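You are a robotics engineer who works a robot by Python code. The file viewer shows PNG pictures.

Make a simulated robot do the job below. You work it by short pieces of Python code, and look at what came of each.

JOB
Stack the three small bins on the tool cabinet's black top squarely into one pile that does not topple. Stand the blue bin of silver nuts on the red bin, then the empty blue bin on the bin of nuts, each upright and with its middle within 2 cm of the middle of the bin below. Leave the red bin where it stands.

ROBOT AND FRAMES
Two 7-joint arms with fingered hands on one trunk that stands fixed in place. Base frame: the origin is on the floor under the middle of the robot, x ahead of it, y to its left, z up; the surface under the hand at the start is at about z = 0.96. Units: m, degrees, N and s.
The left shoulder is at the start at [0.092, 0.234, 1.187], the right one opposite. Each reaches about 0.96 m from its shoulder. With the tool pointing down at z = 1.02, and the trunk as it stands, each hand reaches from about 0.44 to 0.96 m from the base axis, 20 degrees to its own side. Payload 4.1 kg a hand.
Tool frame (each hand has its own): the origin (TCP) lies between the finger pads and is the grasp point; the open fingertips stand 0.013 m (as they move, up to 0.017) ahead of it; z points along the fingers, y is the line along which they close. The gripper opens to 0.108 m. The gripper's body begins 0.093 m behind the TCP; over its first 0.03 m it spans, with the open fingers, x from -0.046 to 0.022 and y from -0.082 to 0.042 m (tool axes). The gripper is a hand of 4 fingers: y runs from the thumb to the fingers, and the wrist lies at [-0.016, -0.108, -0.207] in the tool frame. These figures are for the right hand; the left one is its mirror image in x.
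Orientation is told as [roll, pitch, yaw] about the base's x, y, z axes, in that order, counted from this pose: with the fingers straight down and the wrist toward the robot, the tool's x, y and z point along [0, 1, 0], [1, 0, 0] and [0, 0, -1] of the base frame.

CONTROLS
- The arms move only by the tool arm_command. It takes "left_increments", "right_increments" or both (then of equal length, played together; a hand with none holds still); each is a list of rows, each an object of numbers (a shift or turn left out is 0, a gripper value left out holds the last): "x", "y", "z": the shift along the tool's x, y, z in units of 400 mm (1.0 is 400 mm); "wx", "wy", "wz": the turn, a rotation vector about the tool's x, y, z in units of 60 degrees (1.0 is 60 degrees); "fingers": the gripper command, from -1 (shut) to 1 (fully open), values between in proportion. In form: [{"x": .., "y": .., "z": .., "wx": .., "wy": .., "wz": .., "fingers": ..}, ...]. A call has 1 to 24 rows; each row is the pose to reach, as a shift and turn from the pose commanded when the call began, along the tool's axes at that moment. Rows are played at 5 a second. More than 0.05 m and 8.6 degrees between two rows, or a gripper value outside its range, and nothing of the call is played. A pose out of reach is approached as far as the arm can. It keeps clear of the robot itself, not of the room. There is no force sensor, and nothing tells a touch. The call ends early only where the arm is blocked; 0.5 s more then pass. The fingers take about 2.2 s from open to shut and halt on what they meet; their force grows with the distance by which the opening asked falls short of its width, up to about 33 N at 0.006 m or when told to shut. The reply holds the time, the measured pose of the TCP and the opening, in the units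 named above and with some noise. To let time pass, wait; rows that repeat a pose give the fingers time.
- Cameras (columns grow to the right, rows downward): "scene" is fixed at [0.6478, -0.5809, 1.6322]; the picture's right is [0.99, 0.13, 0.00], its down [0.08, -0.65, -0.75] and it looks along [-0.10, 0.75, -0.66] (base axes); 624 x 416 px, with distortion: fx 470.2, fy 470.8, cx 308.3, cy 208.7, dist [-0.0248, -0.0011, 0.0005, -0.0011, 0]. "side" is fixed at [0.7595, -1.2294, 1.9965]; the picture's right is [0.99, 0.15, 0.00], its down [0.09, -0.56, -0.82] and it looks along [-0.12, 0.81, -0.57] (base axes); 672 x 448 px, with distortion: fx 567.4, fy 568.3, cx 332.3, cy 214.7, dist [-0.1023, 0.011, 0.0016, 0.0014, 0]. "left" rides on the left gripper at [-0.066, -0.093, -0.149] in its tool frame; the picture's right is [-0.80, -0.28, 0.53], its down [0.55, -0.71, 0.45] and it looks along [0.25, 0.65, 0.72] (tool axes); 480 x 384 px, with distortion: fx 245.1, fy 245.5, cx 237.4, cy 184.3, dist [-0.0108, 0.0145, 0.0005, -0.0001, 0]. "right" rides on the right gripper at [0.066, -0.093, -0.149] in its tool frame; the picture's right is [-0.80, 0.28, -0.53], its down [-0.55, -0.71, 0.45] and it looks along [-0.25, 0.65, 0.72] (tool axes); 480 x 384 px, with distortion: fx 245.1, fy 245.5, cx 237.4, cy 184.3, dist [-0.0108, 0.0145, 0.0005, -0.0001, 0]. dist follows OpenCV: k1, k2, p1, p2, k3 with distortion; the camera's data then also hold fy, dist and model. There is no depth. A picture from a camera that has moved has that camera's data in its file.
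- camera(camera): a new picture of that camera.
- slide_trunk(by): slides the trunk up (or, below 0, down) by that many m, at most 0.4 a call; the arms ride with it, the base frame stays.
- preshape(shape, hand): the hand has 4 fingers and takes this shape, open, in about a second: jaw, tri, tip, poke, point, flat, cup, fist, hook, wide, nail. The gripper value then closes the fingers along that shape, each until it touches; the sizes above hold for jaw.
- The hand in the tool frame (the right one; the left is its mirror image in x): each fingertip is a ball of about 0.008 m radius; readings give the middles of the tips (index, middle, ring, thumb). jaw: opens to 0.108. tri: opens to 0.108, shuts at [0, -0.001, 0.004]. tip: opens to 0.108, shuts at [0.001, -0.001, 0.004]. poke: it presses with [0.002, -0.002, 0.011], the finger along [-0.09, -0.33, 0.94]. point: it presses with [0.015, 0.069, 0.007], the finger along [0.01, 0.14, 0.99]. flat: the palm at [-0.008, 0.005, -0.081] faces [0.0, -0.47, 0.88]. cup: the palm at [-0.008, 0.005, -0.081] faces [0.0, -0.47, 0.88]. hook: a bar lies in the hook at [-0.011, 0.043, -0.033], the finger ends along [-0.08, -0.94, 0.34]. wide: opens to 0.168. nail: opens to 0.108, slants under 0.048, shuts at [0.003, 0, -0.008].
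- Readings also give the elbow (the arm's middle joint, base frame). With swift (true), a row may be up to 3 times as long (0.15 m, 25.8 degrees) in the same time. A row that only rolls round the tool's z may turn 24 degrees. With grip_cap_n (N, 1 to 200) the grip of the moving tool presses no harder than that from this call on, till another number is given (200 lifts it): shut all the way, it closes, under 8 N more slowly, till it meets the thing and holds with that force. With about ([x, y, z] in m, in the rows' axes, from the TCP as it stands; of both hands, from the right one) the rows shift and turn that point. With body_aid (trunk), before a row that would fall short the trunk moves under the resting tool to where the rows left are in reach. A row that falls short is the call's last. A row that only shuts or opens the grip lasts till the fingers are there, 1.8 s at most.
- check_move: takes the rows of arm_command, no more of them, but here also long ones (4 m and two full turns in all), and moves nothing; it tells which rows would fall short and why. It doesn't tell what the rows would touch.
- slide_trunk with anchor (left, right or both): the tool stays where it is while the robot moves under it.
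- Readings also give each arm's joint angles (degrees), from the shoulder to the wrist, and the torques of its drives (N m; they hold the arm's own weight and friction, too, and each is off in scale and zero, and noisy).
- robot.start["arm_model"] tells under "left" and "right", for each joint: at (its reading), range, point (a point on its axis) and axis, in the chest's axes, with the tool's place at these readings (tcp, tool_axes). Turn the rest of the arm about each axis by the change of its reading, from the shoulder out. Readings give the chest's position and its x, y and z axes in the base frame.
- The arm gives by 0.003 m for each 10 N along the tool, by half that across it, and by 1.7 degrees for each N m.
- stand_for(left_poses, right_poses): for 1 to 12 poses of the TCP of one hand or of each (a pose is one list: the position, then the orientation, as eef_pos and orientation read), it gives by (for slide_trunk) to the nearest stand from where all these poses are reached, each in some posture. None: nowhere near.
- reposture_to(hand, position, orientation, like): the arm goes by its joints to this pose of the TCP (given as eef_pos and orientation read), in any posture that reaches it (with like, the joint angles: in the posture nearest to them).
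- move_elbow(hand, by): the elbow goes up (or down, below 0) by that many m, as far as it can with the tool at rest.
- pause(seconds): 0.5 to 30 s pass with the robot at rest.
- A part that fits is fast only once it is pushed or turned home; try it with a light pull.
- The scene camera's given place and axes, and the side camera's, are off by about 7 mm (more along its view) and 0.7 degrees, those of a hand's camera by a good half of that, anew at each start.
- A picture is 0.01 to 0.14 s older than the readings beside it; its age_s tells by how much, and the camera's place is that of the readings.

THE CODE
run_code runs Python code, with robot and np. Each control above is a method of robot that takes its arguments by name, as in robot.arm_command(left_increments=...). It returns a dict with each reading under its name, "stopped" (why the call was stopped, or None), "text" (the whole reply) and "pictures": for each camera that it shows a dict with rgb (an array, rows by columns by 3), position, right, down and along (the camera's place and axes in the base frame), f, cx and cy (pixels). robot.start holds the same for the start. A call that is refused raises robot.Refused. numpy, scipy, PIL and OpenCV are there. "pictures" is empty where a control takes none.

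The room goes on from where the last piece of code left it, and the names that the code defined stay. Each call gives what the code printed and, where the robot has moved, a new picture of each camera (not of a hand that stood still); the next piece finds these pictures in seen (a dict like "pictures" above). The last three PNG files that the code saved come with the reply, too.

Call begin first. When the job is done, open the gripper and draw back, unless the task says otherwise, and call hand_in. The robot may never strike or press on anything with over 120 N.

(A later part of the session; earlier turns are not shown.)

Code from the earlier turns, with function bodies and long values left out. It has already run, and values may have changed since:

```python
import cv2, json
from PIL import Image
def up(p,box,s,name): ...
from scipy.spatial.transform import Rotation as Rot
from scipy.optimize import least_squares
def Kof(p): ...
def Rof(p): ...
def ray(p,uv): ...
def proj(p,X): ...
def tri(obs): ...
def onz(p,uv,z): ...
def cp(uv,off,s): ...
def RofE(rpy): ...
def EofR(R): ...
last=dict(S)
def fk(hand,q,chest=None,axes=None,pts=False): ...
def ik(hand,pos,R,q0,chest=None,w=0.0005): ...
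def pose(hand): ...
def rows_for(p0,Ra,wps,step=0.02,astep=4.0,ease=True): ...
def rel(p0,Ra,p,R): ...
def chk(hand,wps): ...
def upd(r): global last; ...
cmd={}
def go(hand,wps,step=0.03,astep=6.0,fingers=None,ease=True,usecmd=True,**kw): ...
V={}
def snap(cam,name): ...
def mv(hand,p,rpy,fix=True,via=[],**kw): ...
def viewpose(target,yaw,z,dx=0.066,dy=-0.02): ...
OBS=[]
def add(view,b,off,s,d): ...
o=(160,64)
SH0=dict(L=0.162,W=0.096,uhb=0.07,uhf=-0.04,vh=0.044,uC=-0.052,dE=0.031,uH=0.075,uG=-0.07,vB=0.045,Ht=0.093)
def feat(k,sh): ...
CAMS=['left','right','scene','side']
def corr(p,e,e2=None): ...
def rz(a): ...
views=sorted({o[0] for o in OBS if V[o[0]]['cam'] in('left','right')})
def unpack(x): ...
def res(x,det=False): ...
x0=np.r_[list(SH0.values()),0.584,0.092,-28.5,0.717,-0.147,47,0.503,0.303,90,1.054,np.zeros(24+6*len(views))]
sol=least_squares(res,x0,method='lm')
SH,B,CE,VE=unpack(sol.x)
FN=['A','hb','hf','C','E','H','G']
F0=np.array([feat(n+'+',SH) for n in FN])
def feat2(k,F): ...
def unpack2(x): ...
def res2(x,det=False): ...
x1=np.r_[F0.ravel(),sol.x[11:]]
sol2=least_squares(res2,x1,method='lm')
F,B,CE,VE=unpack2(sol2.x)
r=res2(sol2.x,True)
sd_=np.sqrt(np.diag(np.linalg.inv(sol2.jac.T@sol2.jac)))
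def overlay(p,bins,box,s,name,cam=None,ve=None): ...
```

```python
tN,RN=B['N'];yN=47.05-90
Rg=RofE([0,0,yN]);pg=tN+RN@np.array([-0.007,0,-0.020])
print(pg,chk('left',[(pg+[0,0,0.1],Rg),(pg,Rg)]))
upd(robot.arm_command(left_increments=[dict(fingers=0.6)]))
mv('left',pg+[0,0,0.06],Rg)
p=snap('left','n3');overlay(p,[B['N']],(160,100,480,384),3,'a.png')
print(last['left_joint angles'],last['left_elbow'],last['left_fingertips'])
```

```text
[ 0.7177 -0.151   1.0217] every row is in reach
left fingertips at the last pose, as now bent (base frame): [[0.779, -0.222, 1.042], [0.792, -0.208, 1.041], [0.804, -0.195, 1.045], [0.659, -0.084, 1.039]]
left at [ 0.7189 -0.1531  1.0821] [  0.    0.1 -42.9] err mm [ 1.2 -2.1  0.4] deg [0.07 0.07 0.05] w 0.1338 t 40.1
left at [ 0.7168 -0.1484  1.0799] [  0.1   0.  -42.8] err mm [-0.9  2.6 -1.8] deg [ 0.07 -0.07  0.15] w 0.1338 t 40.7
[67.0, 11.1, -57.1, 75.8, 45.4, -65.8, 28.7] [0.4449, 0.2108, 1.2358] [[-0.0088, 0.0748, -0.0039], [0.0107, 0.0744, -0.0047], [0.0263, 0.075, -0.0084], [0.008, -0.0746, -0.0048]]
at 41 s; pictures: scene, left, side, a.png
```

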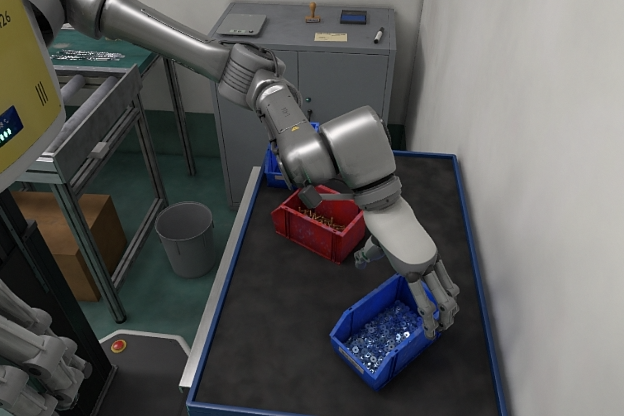

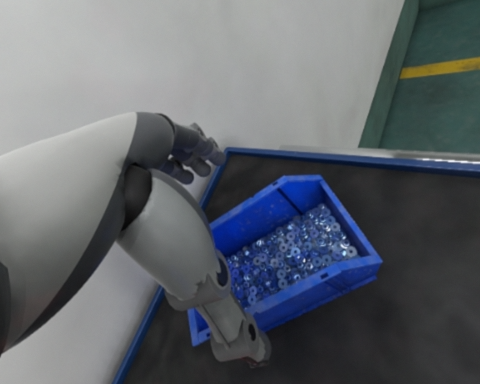

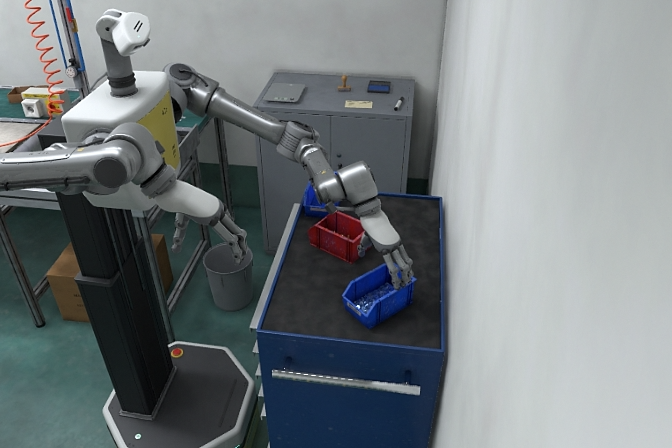

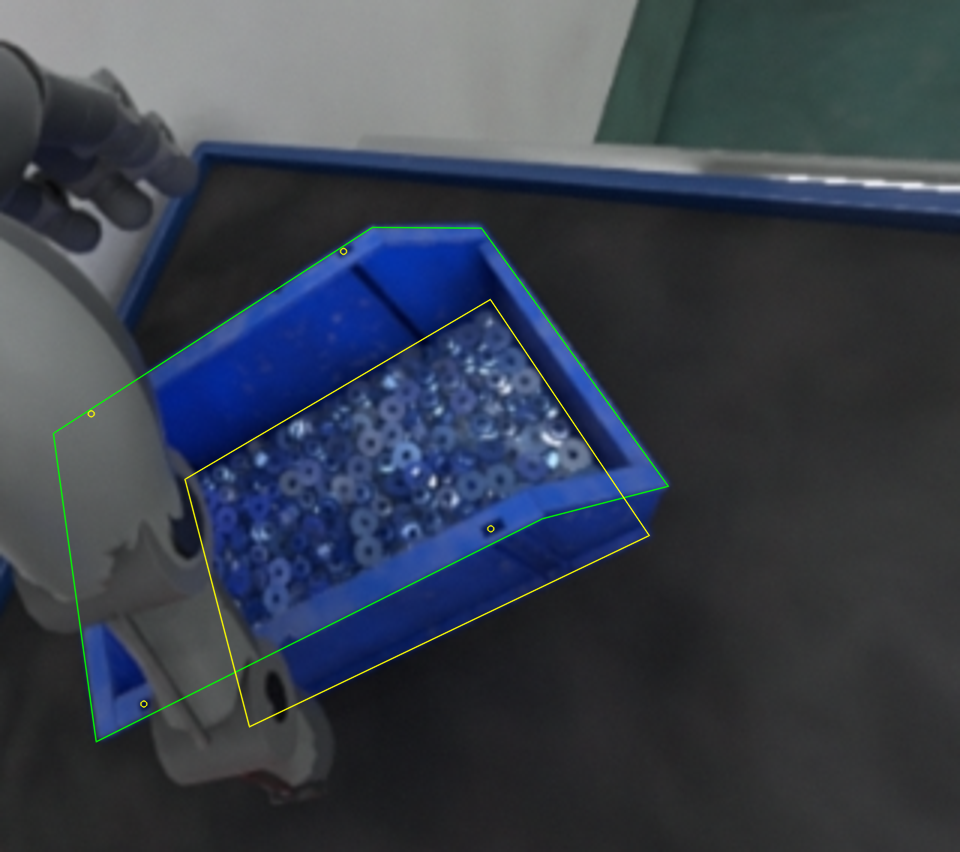

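```python
for i in range(4):
    r=upd(robot.pause(seconds=0.5));print(r['time'],(np.array(r['left_eef_pos'])-pg-[0,0,.06])*1000,r['left_orientation'],r['chest position'],r['left_joint angles'])
```

```text
41.2 [-1.012   2.1203 -1.6871] [0.1, 0.1, -42.9] [0.0047, -0.0028, 1.3667] [67.0, 11.1, -57.1, 75.7, 45.4, -65.9, 28.7]
41.7 [-0.912   2.1203 -1.7871] [0.1, 0.1, -42.9] [0.0047, -0.0028, 1.3667] [67.0, 11.1, -57.1, 75.7, 45.4, -65.8, 28.7]
42.2 [-0.912   2.2203 -1.7871] [0.1, 0.1, -42.9] [0.0047, -0.0028, 1.3667] [67.0, 11.1, -57.1, 75.7, 45.4, -65.8, 28.7]
42.7 [-0.912   2.2203 -1.7871] [0.1, 0.1, -42.9] [0.0047, -0.0028, 1.3667] [67.0, 11.1, -57.1, 75.7, 45.4, -65.8, 28.7]
at 43 s; pictures: scene, side
```

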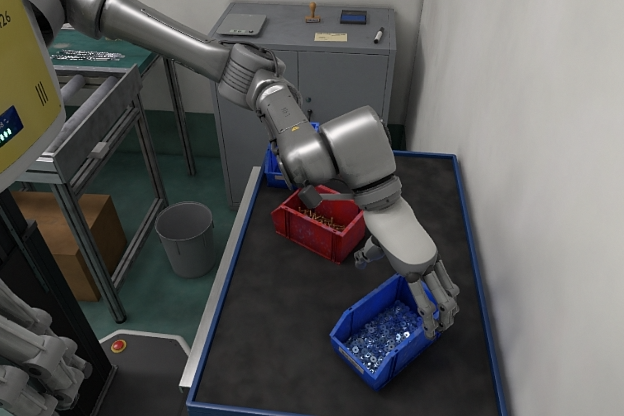

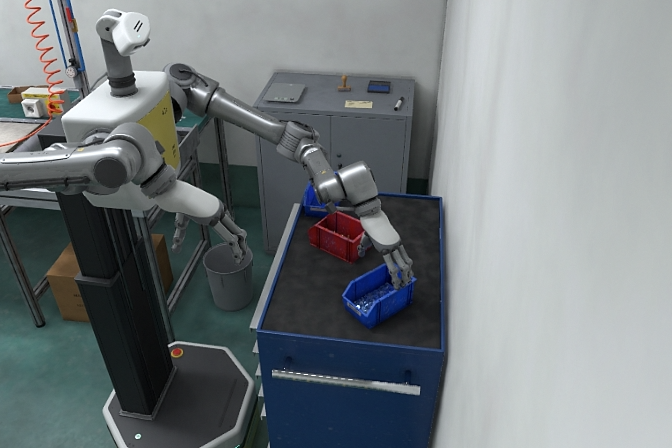

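```python
def settle(t=0.7): return upd(robot.pause(seconds=t))
def mv(hand,p,rpy,fix=True,via=[],tol=0.0007,**kw):
    R=RofE(rpy) if np.shape(rpy)==(3,) else rpy;p=np.array(p,float)
    r=go(hand,list(via)+[(p,R)],usecmd=False,**kw)
    if r.get('stopped'): return r
    settle();pm,Rm=pose(hand)
    if fix and tol<np.linalg.norm(pm-p)<0.012:
        r=go(hand,[(p,R)],usecmd=False,step=0.003);settle();pm,Rm=pose(hand)
    print('  settled err mm',((pm-p)*1000).round(1),np.degrees(Rot.from_matrix(Rm@R.T).as_rotvec()).round(2))
    return r
p=snap('left','n3')
mv('left',pg,Rg,step=0.012)
p=snap('left','n4');overlay(p,[B['N']],(160,60,480,384),3,'a.png')
p=snap('scene','n4s');overlay(p,[B['N']],(310,230,490,410),5,'b.png')
tq0=np.array(last['left_joint torques']);print(tq0)
```

```text
left at [ 0.718  -0.1519  1.0234] [ -0.1  -0.2 -42.8] err mm [ 0.3 -0.9  1.7] deg [-0.21 -0.08  0.15] w 0.1338 t 44.7
left at [ 0.7199 -0.1529  1.0219] [ -0.1  -0.2 -42.8] err mm [ 2.2 -1.9  0.2] deg [-0.21 -0.08  0.15] w 0.1338 t 45.8
  settled err mm [ 2.2 -1.8 -0.1] [-0.21 -0.08  0.15]
[24.12  1.65  6.35  5.33 -1.26  1.13 -0.23]
at 47 s; pictures: scene, left, side, a.png, b.png
```

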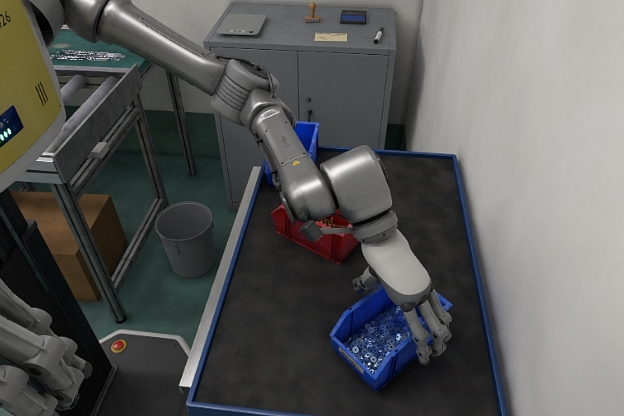

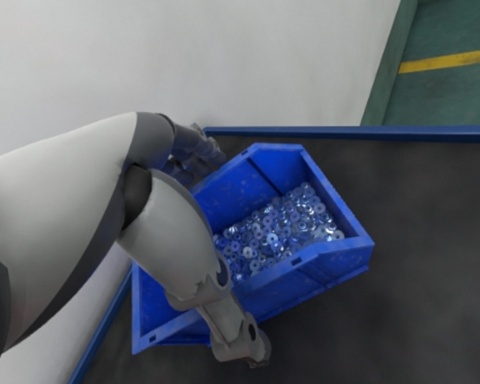

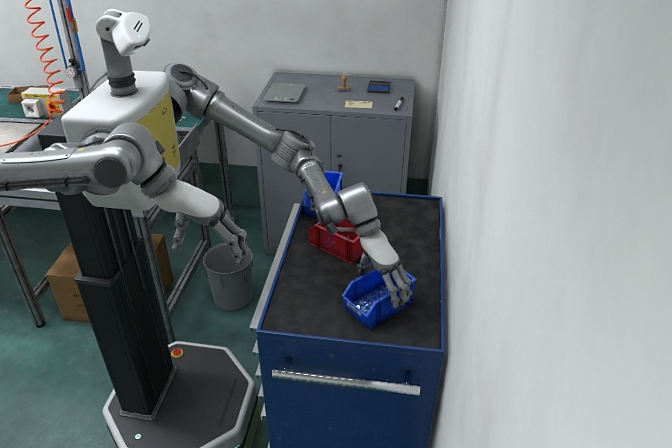

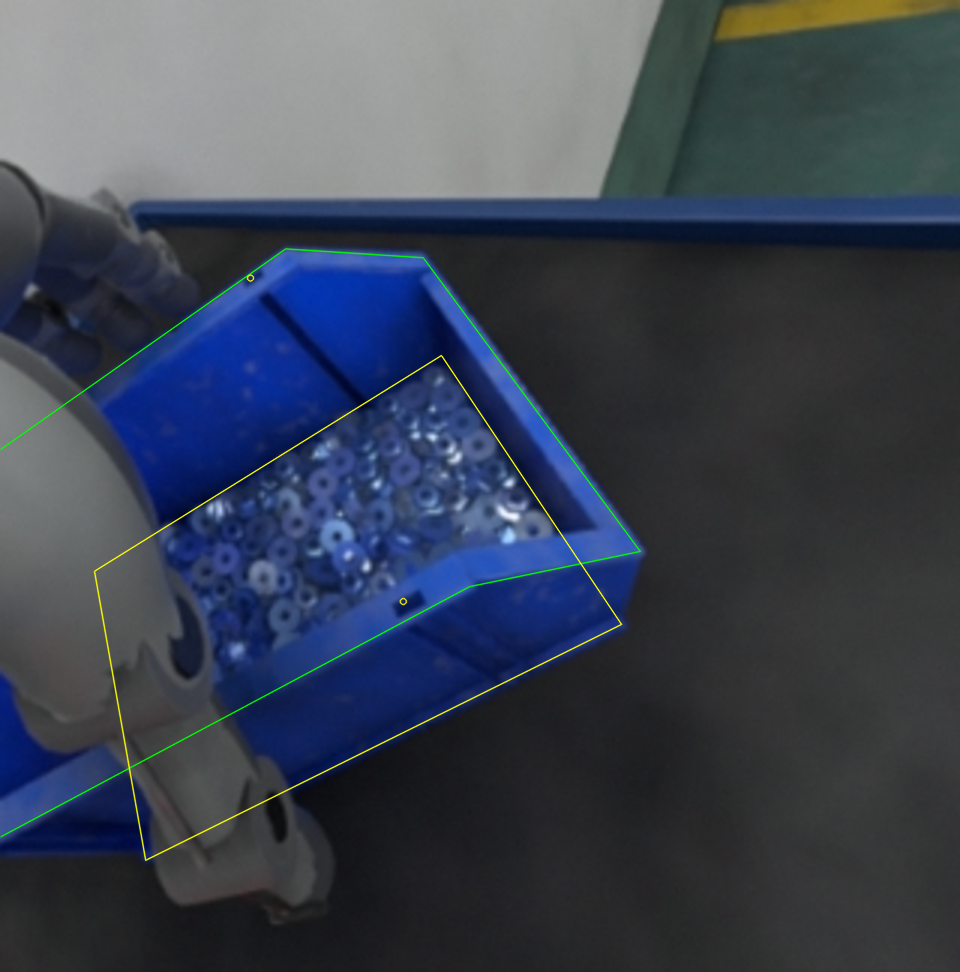

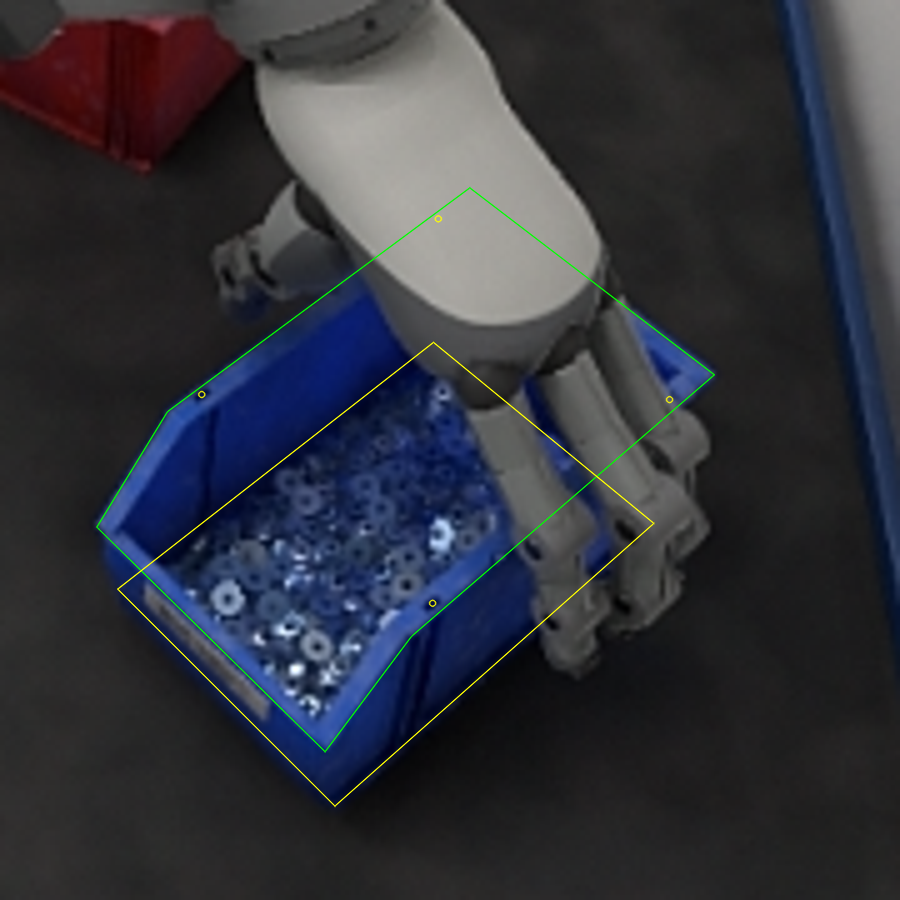

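```python
def nudge(hand,d,rv=(0,0,0),n=3,t=0.7,**kw):
    p0,Ra=pose(hand);d=np.array(d,float);rv=np.radians(rv)
    rows=[rel(p0,Ra,p0+d*(i+1)/n,Rot.from_rotvec(rv*(i+1)/n).as_matrix()@Ra) for i in range(n)]
    r=upd(robot.arm_command(**{hand+'_increments':rows},**kw));p1=pose(hand)[0];settle(t);p2=pose(hand)[0]
    print('asked',(d*1000).round(1),'got',((p1-p0)*1000).round(1),'settled',((p2-p0)*1000).round(1),p2,last[hand+'_orientation'],last['chest position'])
    return r
for i in range(3):
    e=pg-pose('left')[0];print(e*1000)
    if np.linalg.norm(e)<0.0006:break
    nudge('left',e*0.5)
```

```text
[-2.188   1.7797  0.0871]
asked [-1.1  0.9  0. ] got [-3.3  0.3 -1.7] settled [-3.3  0.3 -1.6] [ 0.7166 -0.1525  1.02  ] [-0.1, -0.2, -42.8] [0.0046, -0.0028, 1.3667]
[1.112  1.4797 1.6871]
asked [0.6 0.7 0.8] got [0.1 2.1 2.1] settled [0.1 2.1 2.1] [ 0.7167 -0.1504  1.0221] [-0.1, -0.2, -42.8] [0.0046, -0.0028, 1.3667]
[ 1.012  -0.6203 -0.4129]
asked [ 0.5 -0.3 -0.2] got [ 0.9 -1.9  0.7] settled [ 0.9 -1.9  0.6] [ 0.7176 -0.1523  1.0227] [-0.1, -0.2, -42.8] [0.0046, -0.0028, 1.3667]
at 51 s; pictures: scene, side
```

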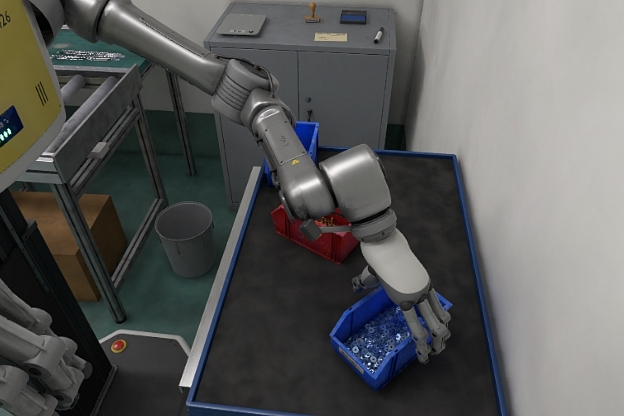

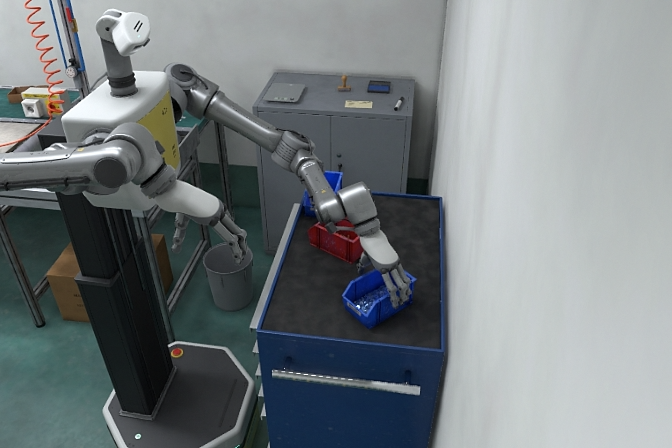

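```python
r=upd(robot.arm_command(left_increments=[dict(fingers=0.35)]*2))
r=upd(robot.arm_command(left_increments=[dict(fingers=-1)]*4,grip_cap_n=6));print(r['left_grip_width'],r['left_fingertips'])
r=upd(robot.arm_command(left_increments=[dict(fingers=-1)]*4,grip_cap_n=24));print(r['text'])
p=snap('left','n5');overlay(p,[B['N']],(120,60,440,384),3,'a.png')
p=snap('scene','n5s');overlay(p,[B['N']],(310,230,490,410),5,'b.png')
```

```text
0.0993 [[-0.0077, 0.062, 0.0026], [0.0094, 0.0522, 0.0039], [0.0271, 0.0536, 0.0], [0.0075, -0.0574, 0.0028]]
time: 55.1
left_eef_pos: [0.7183, -0.1504, 1.0232]
left_orientation: [-0.2, -0.2, -43.1]
left_grip_width: 0.0921
left_shape: wide
left_fingertips: [[-0.0086, 0.0579, 0.0034], [0.0101, 0.0502, 0.0041], [0.0265, 0.0509, -0.0002], [0.0063, -0.053, 0.0039]]
left_joint angles: [63.2, 9.0, -59.1, 71.0, 42.8, -60.0, 26.7]
left_joint torques: [22.15, 1.25, 5.66, 4.46, -1.02, 0.65, -0.34]
left_elbow: [0.4298, 0.2036, 1.2038]
right_eef_pos: [0.4155, -0.4499, 1.3527]
right_orientation: [0.1, 0.0, 0.0]
right_grip_width: 0.1079
right_shape: jaw
right_fingertips: [[0.0098, 0.0617, 0.0042], [-0.0098, 0.0616, 0.0047], [-0.028, 0.0619, 0.0001], [-0.0059, -0.0612, 0.0019]]
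right_joint angles: [68.2, 128.7, -58.7, 119.6, -69.6, 55.9, -165.5]
right_joint torques: [3.59, 5.65, 6.51, -2.82, 0.61, -0.84, 0.29]
right_elbow: [-0.0078, -0.5699, 1.5408]
left joints allow a turn about the tool's z of: [50.0, -80.0]
trunk travel left (down, up): [-0.875, 0.065]
chest position: [0.003, -0.0036, 1.367]
chest axes: [[1.0, 0.0001, -0.0028], [0.0, 1.0, 0.002], [0.0028, -0.002, 1.0]]
at 55 s; pictures: scene, left, side, a.png, b.png
```

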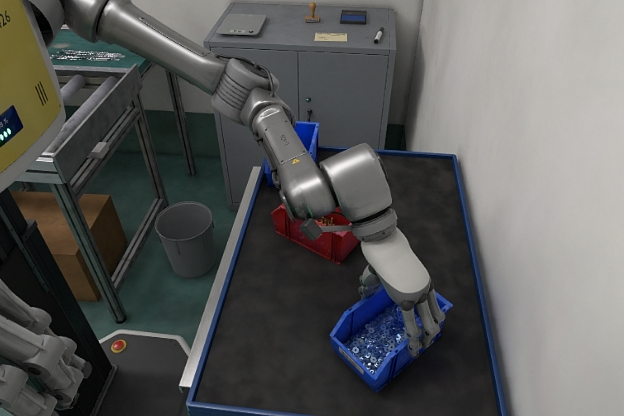

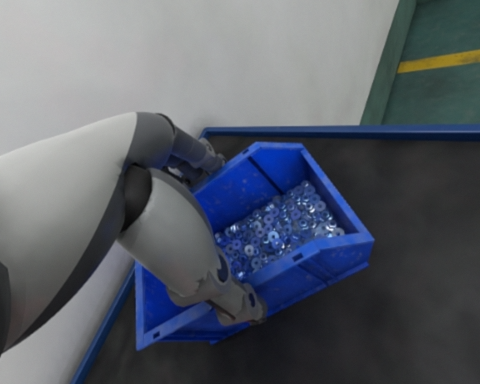

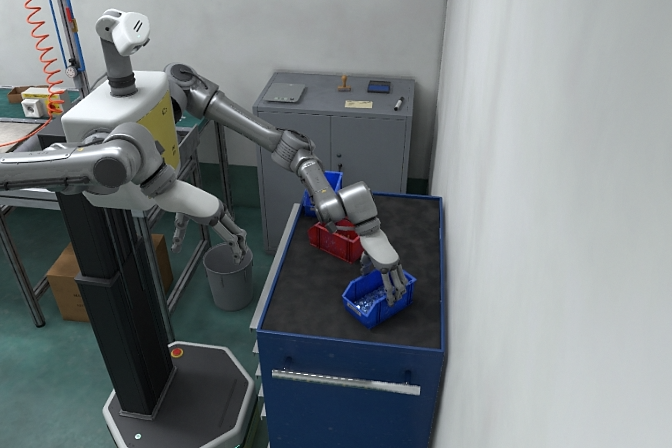

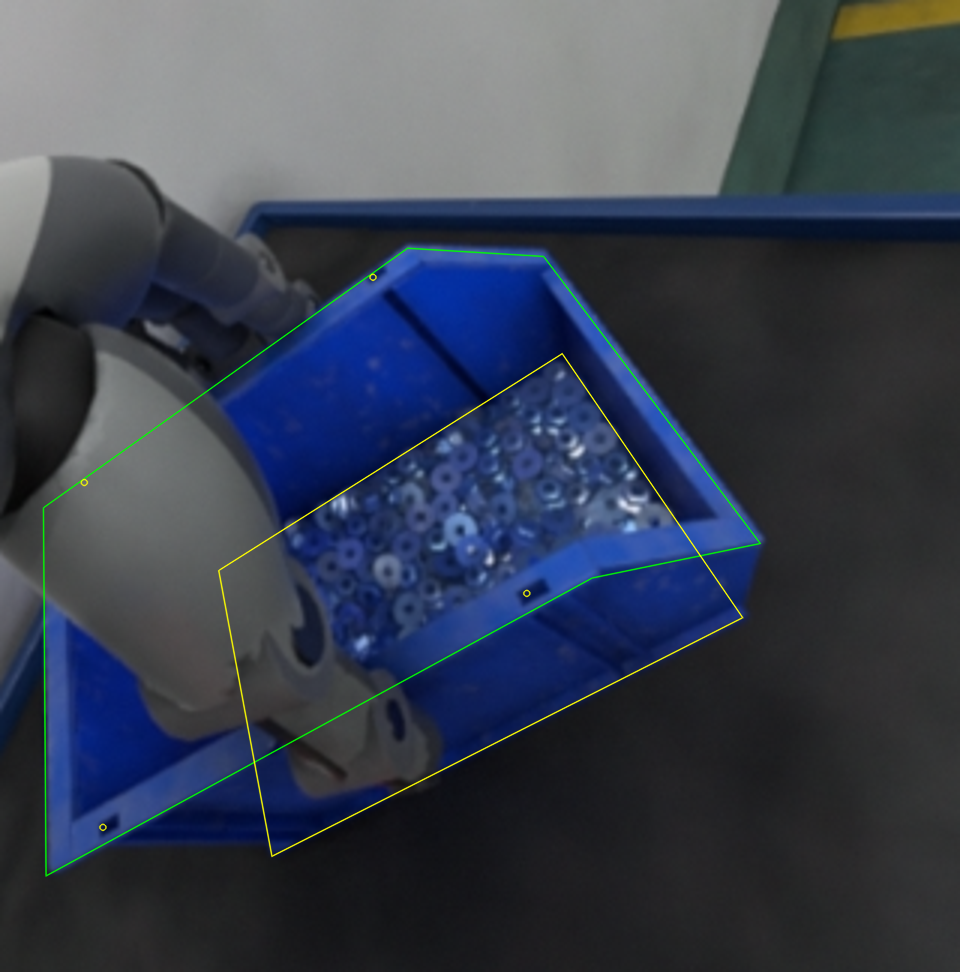

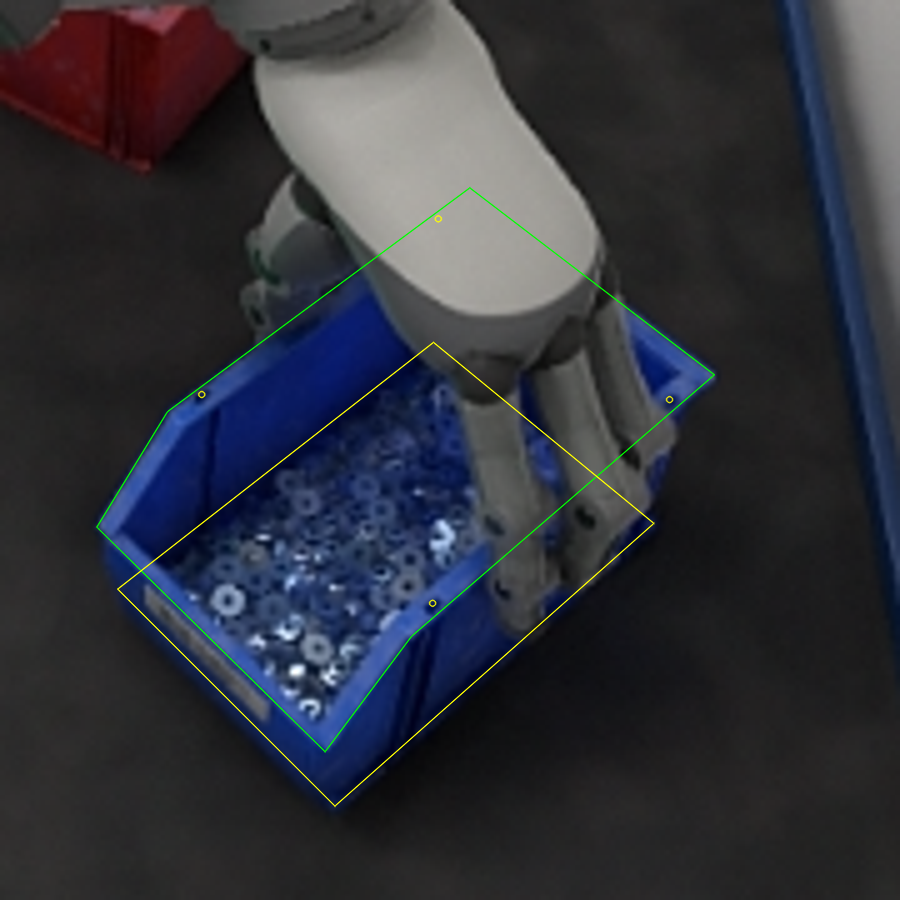

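```python
tq0=np.array(last['left_joint torques'])
cmd['left']=(np.array([0.7178,-0.1512,1.0225]),RofE([-0.1,-0.2,-42.9]))
go('left',[(cmd['left'][0]+[0,0,0.02],cmd['left'][1])],step=0.004);settle()
print(last['left_fingertips'],np.array(last['left_joint torques'])-tq0)
p=snap('left','n6');up(p,(120,120,400,370),4,'a.png');up(V['n5'],(120,120,400,370),4,'c.png')
p=snap('scene','n6s');overlay(p,[(tN+[0,0,0.02],RN)],(310,230,490,410),5,'b.png')
```

```text
left at [ 0.7183 -0.1509  1.0413] [ -0.3   0.2 -43.3] err mm [ 0.5  0.3 -1.2] deg [ 0.13  0.43 -0.4 ] w 0.0922 t 57.4
[[-0.0095, 0.0576, 0.0037], [0.0096, 0.0502, 0.0054], [0.0265, 0.0512, 0.0006], [0.0063, -0.053, 0.0039]] [ 5.61  0.91  2.5   1.99 -0.91  1.23  0.15]
at 58 s; pictures: scene, left, side, a.png, c.png, b.png
```

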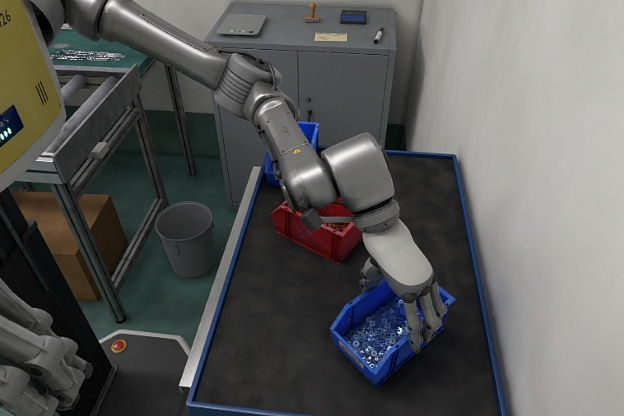

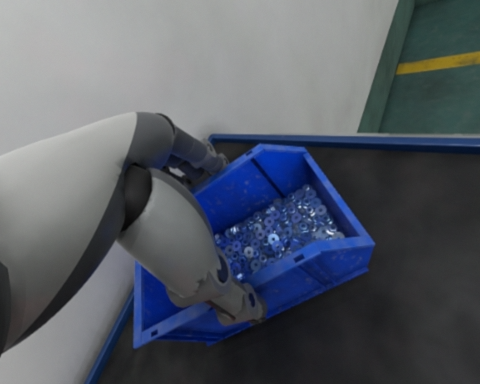

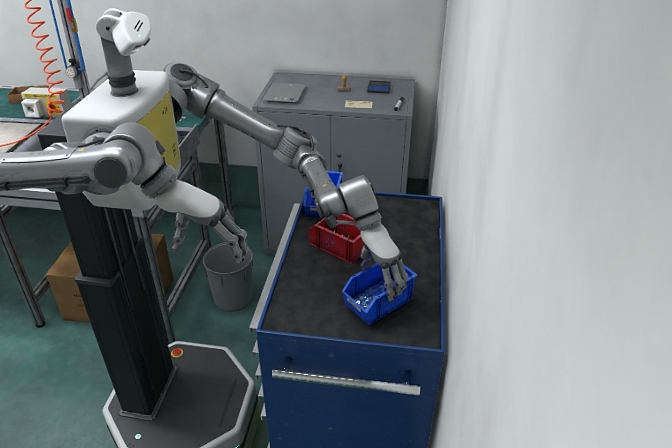

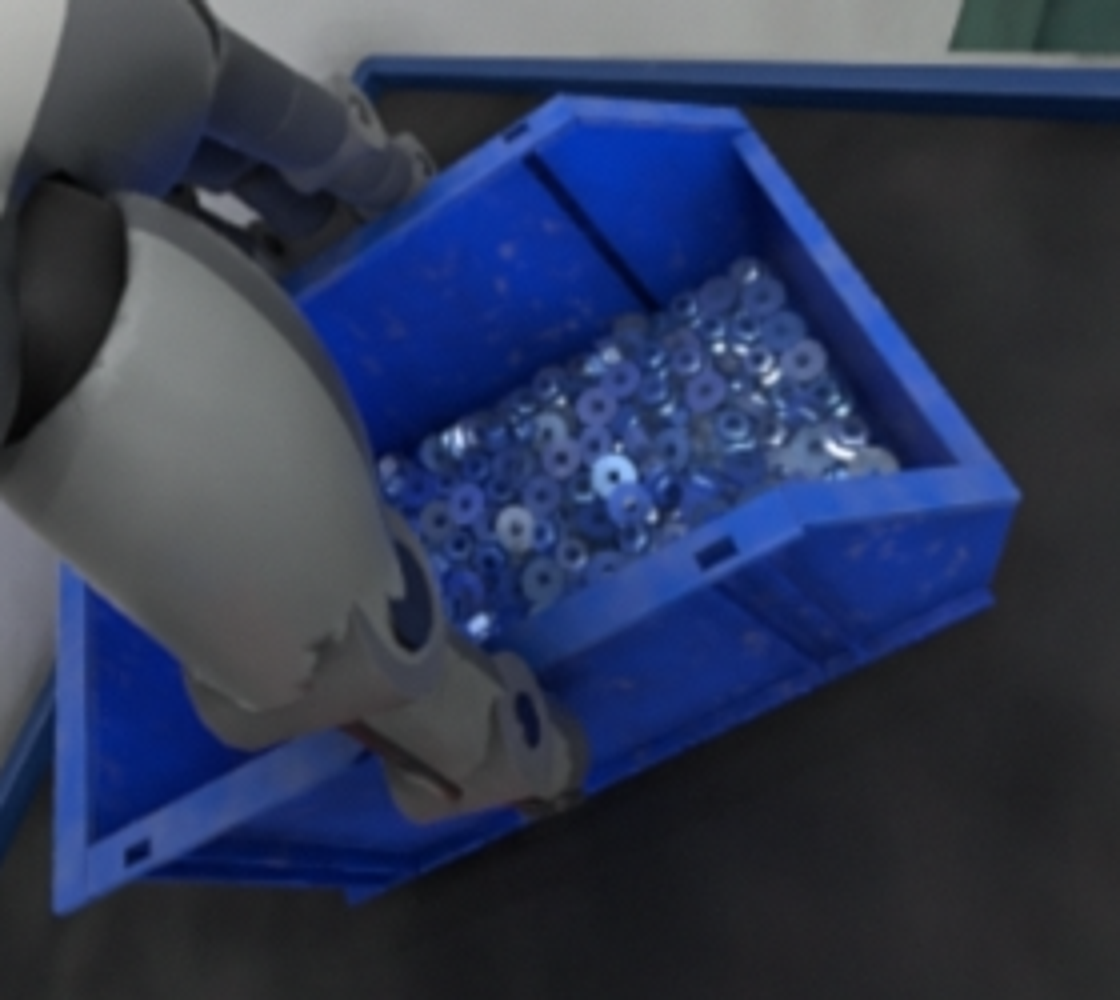

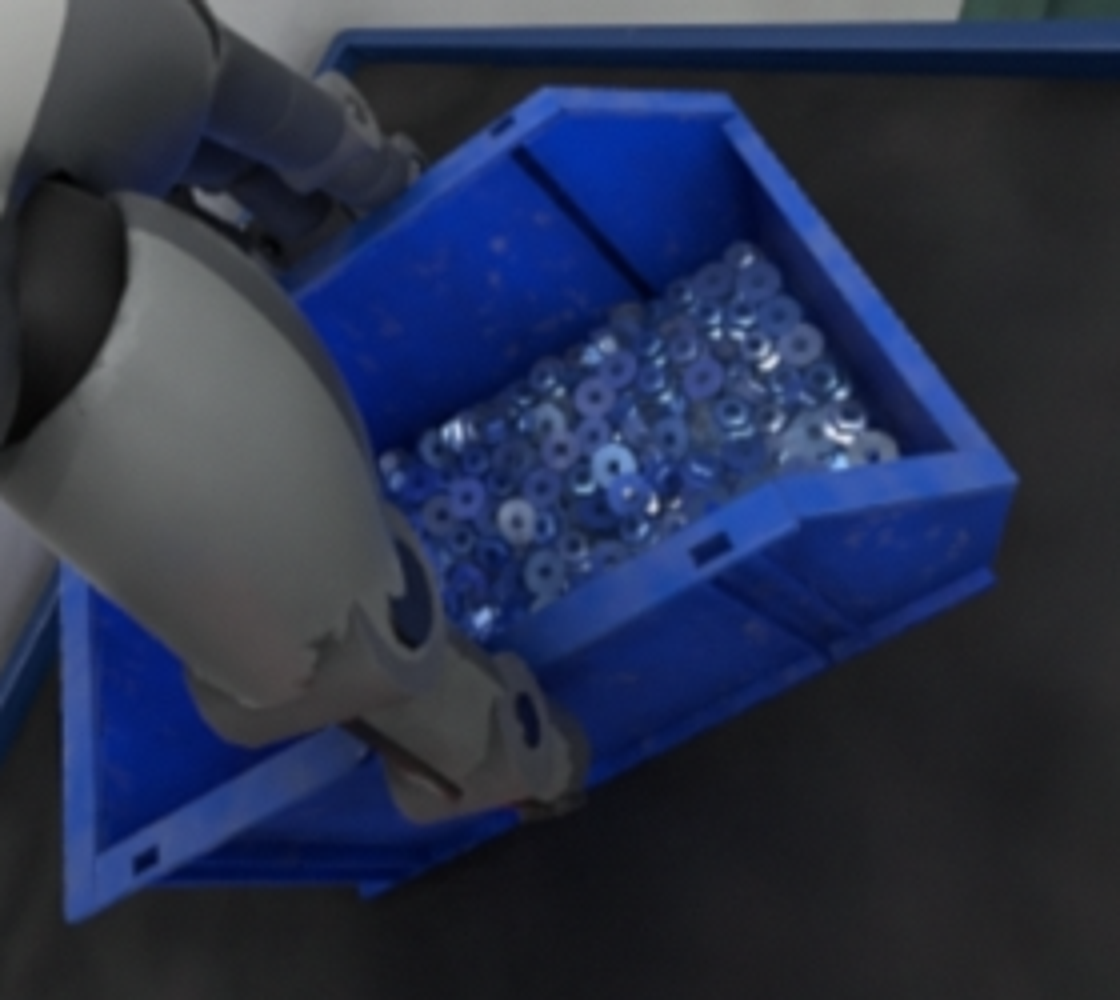

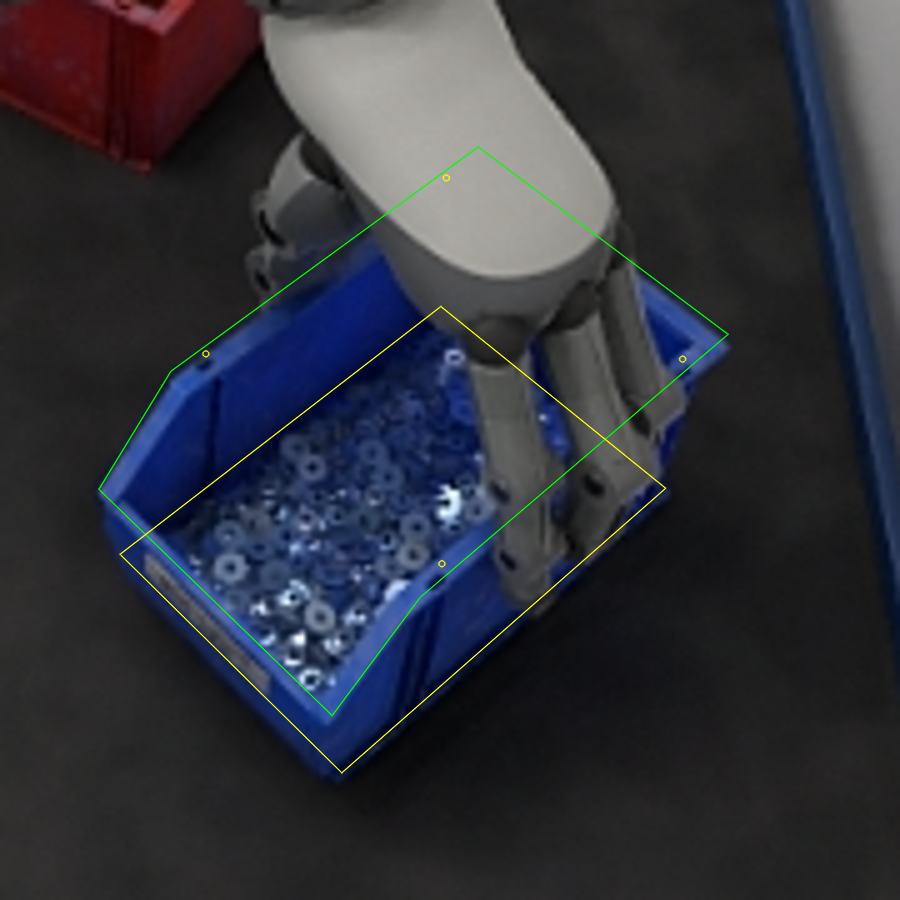

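```python
d5={'hf+':(711,548),'hb+':(146,859),'hf-':(503,126),'A+':(67,925),'E+':(1020,480),'E-':(725,94),'C-':(545,88),'H+':(364,899),'G+':(997,581)}
d6={'hf+':(717,552),'hb+':(137,853),'hf-':(516,131),'A+':(55,916),'E+':(1021,494),'E-':(738,109),'C-':(558,96),'H+':(350,905),'G+':(994,601)}
add('n5','N',(120,120),4,d5)
views=sorted({o[0] for o in OBS if V[o[0]]['cam'] in('left','right')})
def res2(x,det=False):
    F,B,CE,VE=unpack2(x);r=[];C={}
    for v,b,k,uv in OBS:
        if v not in C: C[v]=corr(V[v],CE[V[v]['cam']],VE.get(v))
        X=B[b][0]+B[b][1]@feat2(k,F);d=proj(C[v],X)[0]-uv
        if det and np.linalg.norm(d)>0.9: print(v,b,k,d)
        r+=list(d/(0.25 if k[0]=='h' else 0.5))
    for c in CAMS:
        s=(0.003,0.005) if c in('left','right') else (0.006,0.009)
        r+=list(CE[c][:3]/s[0])+list(CE[c][3:]/s[1])
    for v in views: r+=list(VE[v][:3]/(0.0011 if v!='n5' else 0.002))+list(VE[v][3:]/(0.002 if v!='n5' else 0.006))
    r+=[(F[0,0]+F[4,0])/1e-5,(F[1,2]+F[2,2])/1e-5]
    return np.array(r)
sol3=least_squares(res2,np.r_[sol2.x[:55],np.zeros(6*len(views))],method='lm')
F,B,CE,VE=unpack2(sol3.x);r=res2(sol3.x,True)
print(np.sqrt(np.mean(r**2)));print(dict(zip(FN,F)));print(sol3.x[21:31]);
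for c in CAMS: print(c,CE[c][:3]*1000,np.degrees(CE[c][3:]))
for v in views: print(v,VE[v][:3]*1000,np.degrees(VE[v][3:]))
def fitpose(obs,t0,Rb):
    def f(x):
        R=Rot.from_rotvec(x[3:]).as_matrix()@Rb
        return np.concatenate([(proj(q,t0+x[:3]+R@feat2(k,F))[0]-uv)/(0.25 if k[0]=='h' else 0.5) for q,k,uv in obs])
    s=least_squares(f,np.zeros(6),method='lm');return t0+s.x[:3],Rot.from_rotvec(s.x[3:]).as_matrix()@Rb,np.sqrt(np.mean(s.fun**2))
def mk(p,d,off,s):
    q=corr(p,CE[p['cam']]);return [(q,k,np.array(cp(uv,off,s))) for k,uv in d.items()]
def inhand(p,t,R):
    pt,Rt=p['tcp'];return Rt.T@(t-pt),Rt.T@R
def eul(R): return Rot.from_matrix(R).as_euler('xyz',degrees=True)
for n,d in[('n5',d5),('n6',d6)]:
    t,R,e=fitpose(mk(V[n],d,(120,120),4),tN,RN);th,Rh=inhand(V[n],t,R);print(n,t,eul(R),e,'in hand',th,eul(Rh))
```

```text
n1 N E- [-1.3886 -0.1135]
r3 R E- [-1.2821 -0.6496]
e1 E A- [-0.3171 -0.8659]
e1 E E- [-0.9222 -0.3902]
0side N E- [0.4169 1.1558]
0side N hf- [-0.3975 -0.981 ]
n5 N E- [0.9199 0.8   ]
0.7342302998677376
{'A': array([ 0.0831,  0.0497, -0.0008]), 'hb': array([0.0642, 0.0468, 0.0002]), 'hf': array([-0.0428,  0.0468, -0.0002]), 'C': array([-0.0542,  0.049 , -0.0005]), 'E': array([-0.0831,  0.0482, -0.0328]), 'H': array([ 0.0785,  0.0486, -0.0777]), 'G': array([-0.0724,  0.0481, -0.0787])}
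[  0.5883   0.0906 -28.4722   0.7225  -0.1462  47.0124   0.507    0.2981  88.2321   1.0415]
left [ 1.3078  2.6172 -1.9488] [ 0.0624  0.2661 -0.3547]
right [ 0.7005  1.4355 -1.2875] [ 0.011  -0.0605  0.0463]
scene [-1.6499  2.6479  1.333 ] [-0.5757  0.4355  0.2476]
side [ 2.6043 -4.7064  3.0482] [-0.4727  0.2028  0.0774]
0left [ 0.2508 -0.2042  0.7724] [ 0.0139 -0.0141  0.0125]
0right [ 0.0133  0.3206 -0.3822] [0.0236 0.0242 0.0231]
1right [-0.2338 -0.4586  0.4713] [-0.0115 -0.0221 -0.0232]
e1 [ 0.1897 -0.2219  0.4093] [-0.0331 -0.0286  0.0067]
n1 [ 0.2892  0.5665 -1.0171] [ 0.0174 -0.0624 -0.0189]
n2 [-0.2414 -0.5195  0.5876] [-0.0174  0.0228 -0.0389]
n5 [0.9617 0.4919 0.5378] [0.1457 0.1503 0.0067]
r1 [-0.8767  0.5862  1.1934] [-0.0082 -0.0718 -0.0633]
r2 [ 0.2126 -0.4441 -1.8966] [0.0524 0.0741 0.0536]
r3 [ 0.0967  0.0725 -0.2767] [0.0215 0.0463 0.0643]
n5 [ 0.7219 -0.147   1.0413] [-0.2624 -0.0283 47.0076] 0.7855699702091049 in hand [ 0.0048  0.0004 -0.0181] [179.9373   0.2287  -0.1075]
n6 [ 0.7217 -0.1482  1.0586] [ 1.158  -1.8355 46.2769] 0.8052778174580588 in hand [ 0.0041  0.0006 -0.0174] [-179.0399    2.137     0.4168]
at 58 s; pictures: none, as the robot has not moved
```

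```python
r=upd(robot.arm_command(left_increments=[dict(fingers=-1)]*3,grip_cap_n=32));print(r['left_grip_width'],r['left_fingertips'])
go('left',[(cmd['left'][0]+[0,0,0.11],cmd['left'][1])],step=0.012);settle()
p=snap('left','n7')
def track(pa,pb,d,off,s,keys=None,win=13):
    ga=cv2.cvtColor(pa['rgb'],cv2.COLOR_RGB2GRAY);gb=cv2.cvtColor(pb['rgb'],cv2.COLOR_RGB2GRAY)
    ga=pa['rgb'].max(2);gb=pb['rgb'].max(2);out={}
    for k,uv in d.items():
        if keys and k not in keys: continue
        c=np.array(cp(uv,off,s));h=win//2;U=8
        def patch(g,c,h): 
            M=np.array([[1/U,0,c[0]-h],[0,1/U,c[1]-h]]);return cv2.warpAffine(g.astype(np.float32),M,(2*h*U+1,2*h*U+1),flags=cv2.INTER_CUBIC|cv2.WARP_INVERSE_MAP)
        m=cv2.matchTemplate(patch(gb,c,h+6),patch(ga,c,h),cv2.TM_CCOEFF_NORMED);_,v,_,l=cv2.minMaxLoc(m)
        out[k]=(np.round(np.array(l)/U-6,2).tolist(),round(v,2))
    return out
print(track(V['n6'],V['n7'],d6,(120,120),4))
settle(2);p=snap('left','n8');print(track(V['n6'],V['n8'],d6,(120,120),4),last['left_fingertips'])
tR,RR=B['R'];Rp=RofE([0,0,-118.5]);pp=tR+RR@np.array([-0.004,0,0])+[0,0,0.11]
print(pp,chk('left',[(cmd['left'][0]*(1-s)+pp*s,RofE([0,0,-43-75.5*s])) for s in np.linspace(0.1,1,10)]+[(pp-[0,0,0.05],Rp)]))
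```

```text
0.0909 [[-0.009, 0.0571, 0.0039], [0.0096, 0.0502, 0.0054], [0.0261, 0.0515, -0.0004], [0.0057, -0.0521, 0.0034]]
left at [ 0.7169 -0.1515  1.1513] [ -0.3   0.2 -43.3] err mm [-0.9 -0.3 -1.2] deg [ 0.13  0.43 -0.4 ] w 0.0891 t 63.2
{'hf+': ([-0.12, -1.0], 0.99), 'hb+': ([-1.88, -1.62], 0.98), 'hf-': ([1.38, -0.25], 0.47), 'A+': ([-3.75, 3.75], 0.57), 'E+': ([-0.12, 0.75], 1.0), 'E-': ([1.0, -0.12], 0.92), 'C-': ([0.75, -0.5], 0.94), 'H+': ([-1.75, 0.62], 0.98), 'G+': ([-0.5, 1.75], 1.0)}
{'hf+': ([0.12, -0.88], 0.99), 'hb+': ([-2.0, -1.88], 0.98), 'hf-': ([1.75, -0.38], 0.51), 'A+': ([-6.0, 3.62], 0.45), 'E+': ([-0.12, 1.0], 1.0), 'E-': ([1.25, 0.12], 0.92), 'C-': ([1.0, -0.38], 0.93), 'H+': ([-2.12, 0.5], 0.99), 'G+': ([-0.5, 2.0], 1.0)} [[-0.0109, 0.0575, 0.0037], [0.0096, 0.0502, 0.0054], [0.026, 0.0516, 0.0015], [0.0059, -0.0504, 0.0019]]
[0.5847 0.0925 1.1515] every row is in reach
left fingertips at the last pose, as now bent (base frame): [[0.55, 0.047, 1.098], [0.57, 0.045, 1.097], [0.584, 0.036, 1.101], [0.615, 0.135, 1.1]]
at 66 s; pictures: scene, left, side
```

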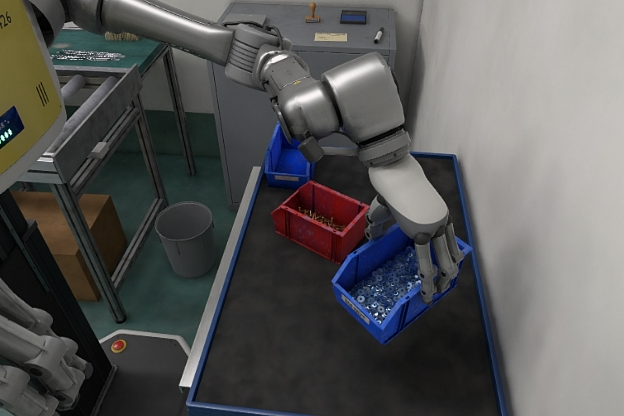

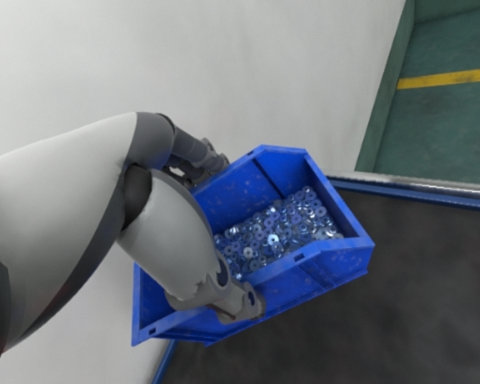

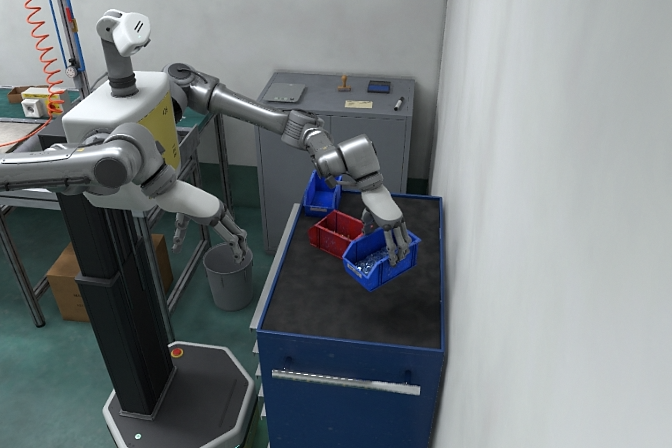

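```python
go('left',[(pp,Rp)],step=0.02,astep=4.5);settle()
p=snap('left','n9');print(track(V['n6'],V['n9'],d6,(120,120),4),last['left_fingertips'],last['left_joint angles'])
up(p,(120,120,400,384),4,'a.png')
p=snap('scene','n9s');up(p,(250,110,400,280),6,'b.png')
```

```text
left at [0.5851 0.0952 1.1533] [  -0.4    0.  -118.6] err mm [0.4 2.7 1.8] deg [ 0.19  0.35 -0.1 ] w 0.0883 t 72.3
{'hf+': ([2.25, -0.62], 0.96), 'hb+': ([-6.0, -5.75], 0.82), 'hf-': ([5.5, 3.25], 0.95), 'A+': ([-6.0, -6.0], 0.67), 'E+': ([-3.12, 4.75], 0.92), 'E-': ([6.0, 2.25], 0.8), 'C-': ([4.25, 5.25], 0.95), 'H+': ([2.88, -0.5], 0.77), 'G+': ([-1.88, -3.5], 0.83)} [[-0.0102, 0.0567, 0.005], [0.0088, 0.0511, 0.0055], [0.0248, 0.0523, 0.0007], [0.0058, -0.0501, 0.0022]] [60.4, 41.5, -39.7, 99.8, 105.6, -91.8, -52.1]
at 73 s; pictures: scene, left, side, a.png, b.png
```

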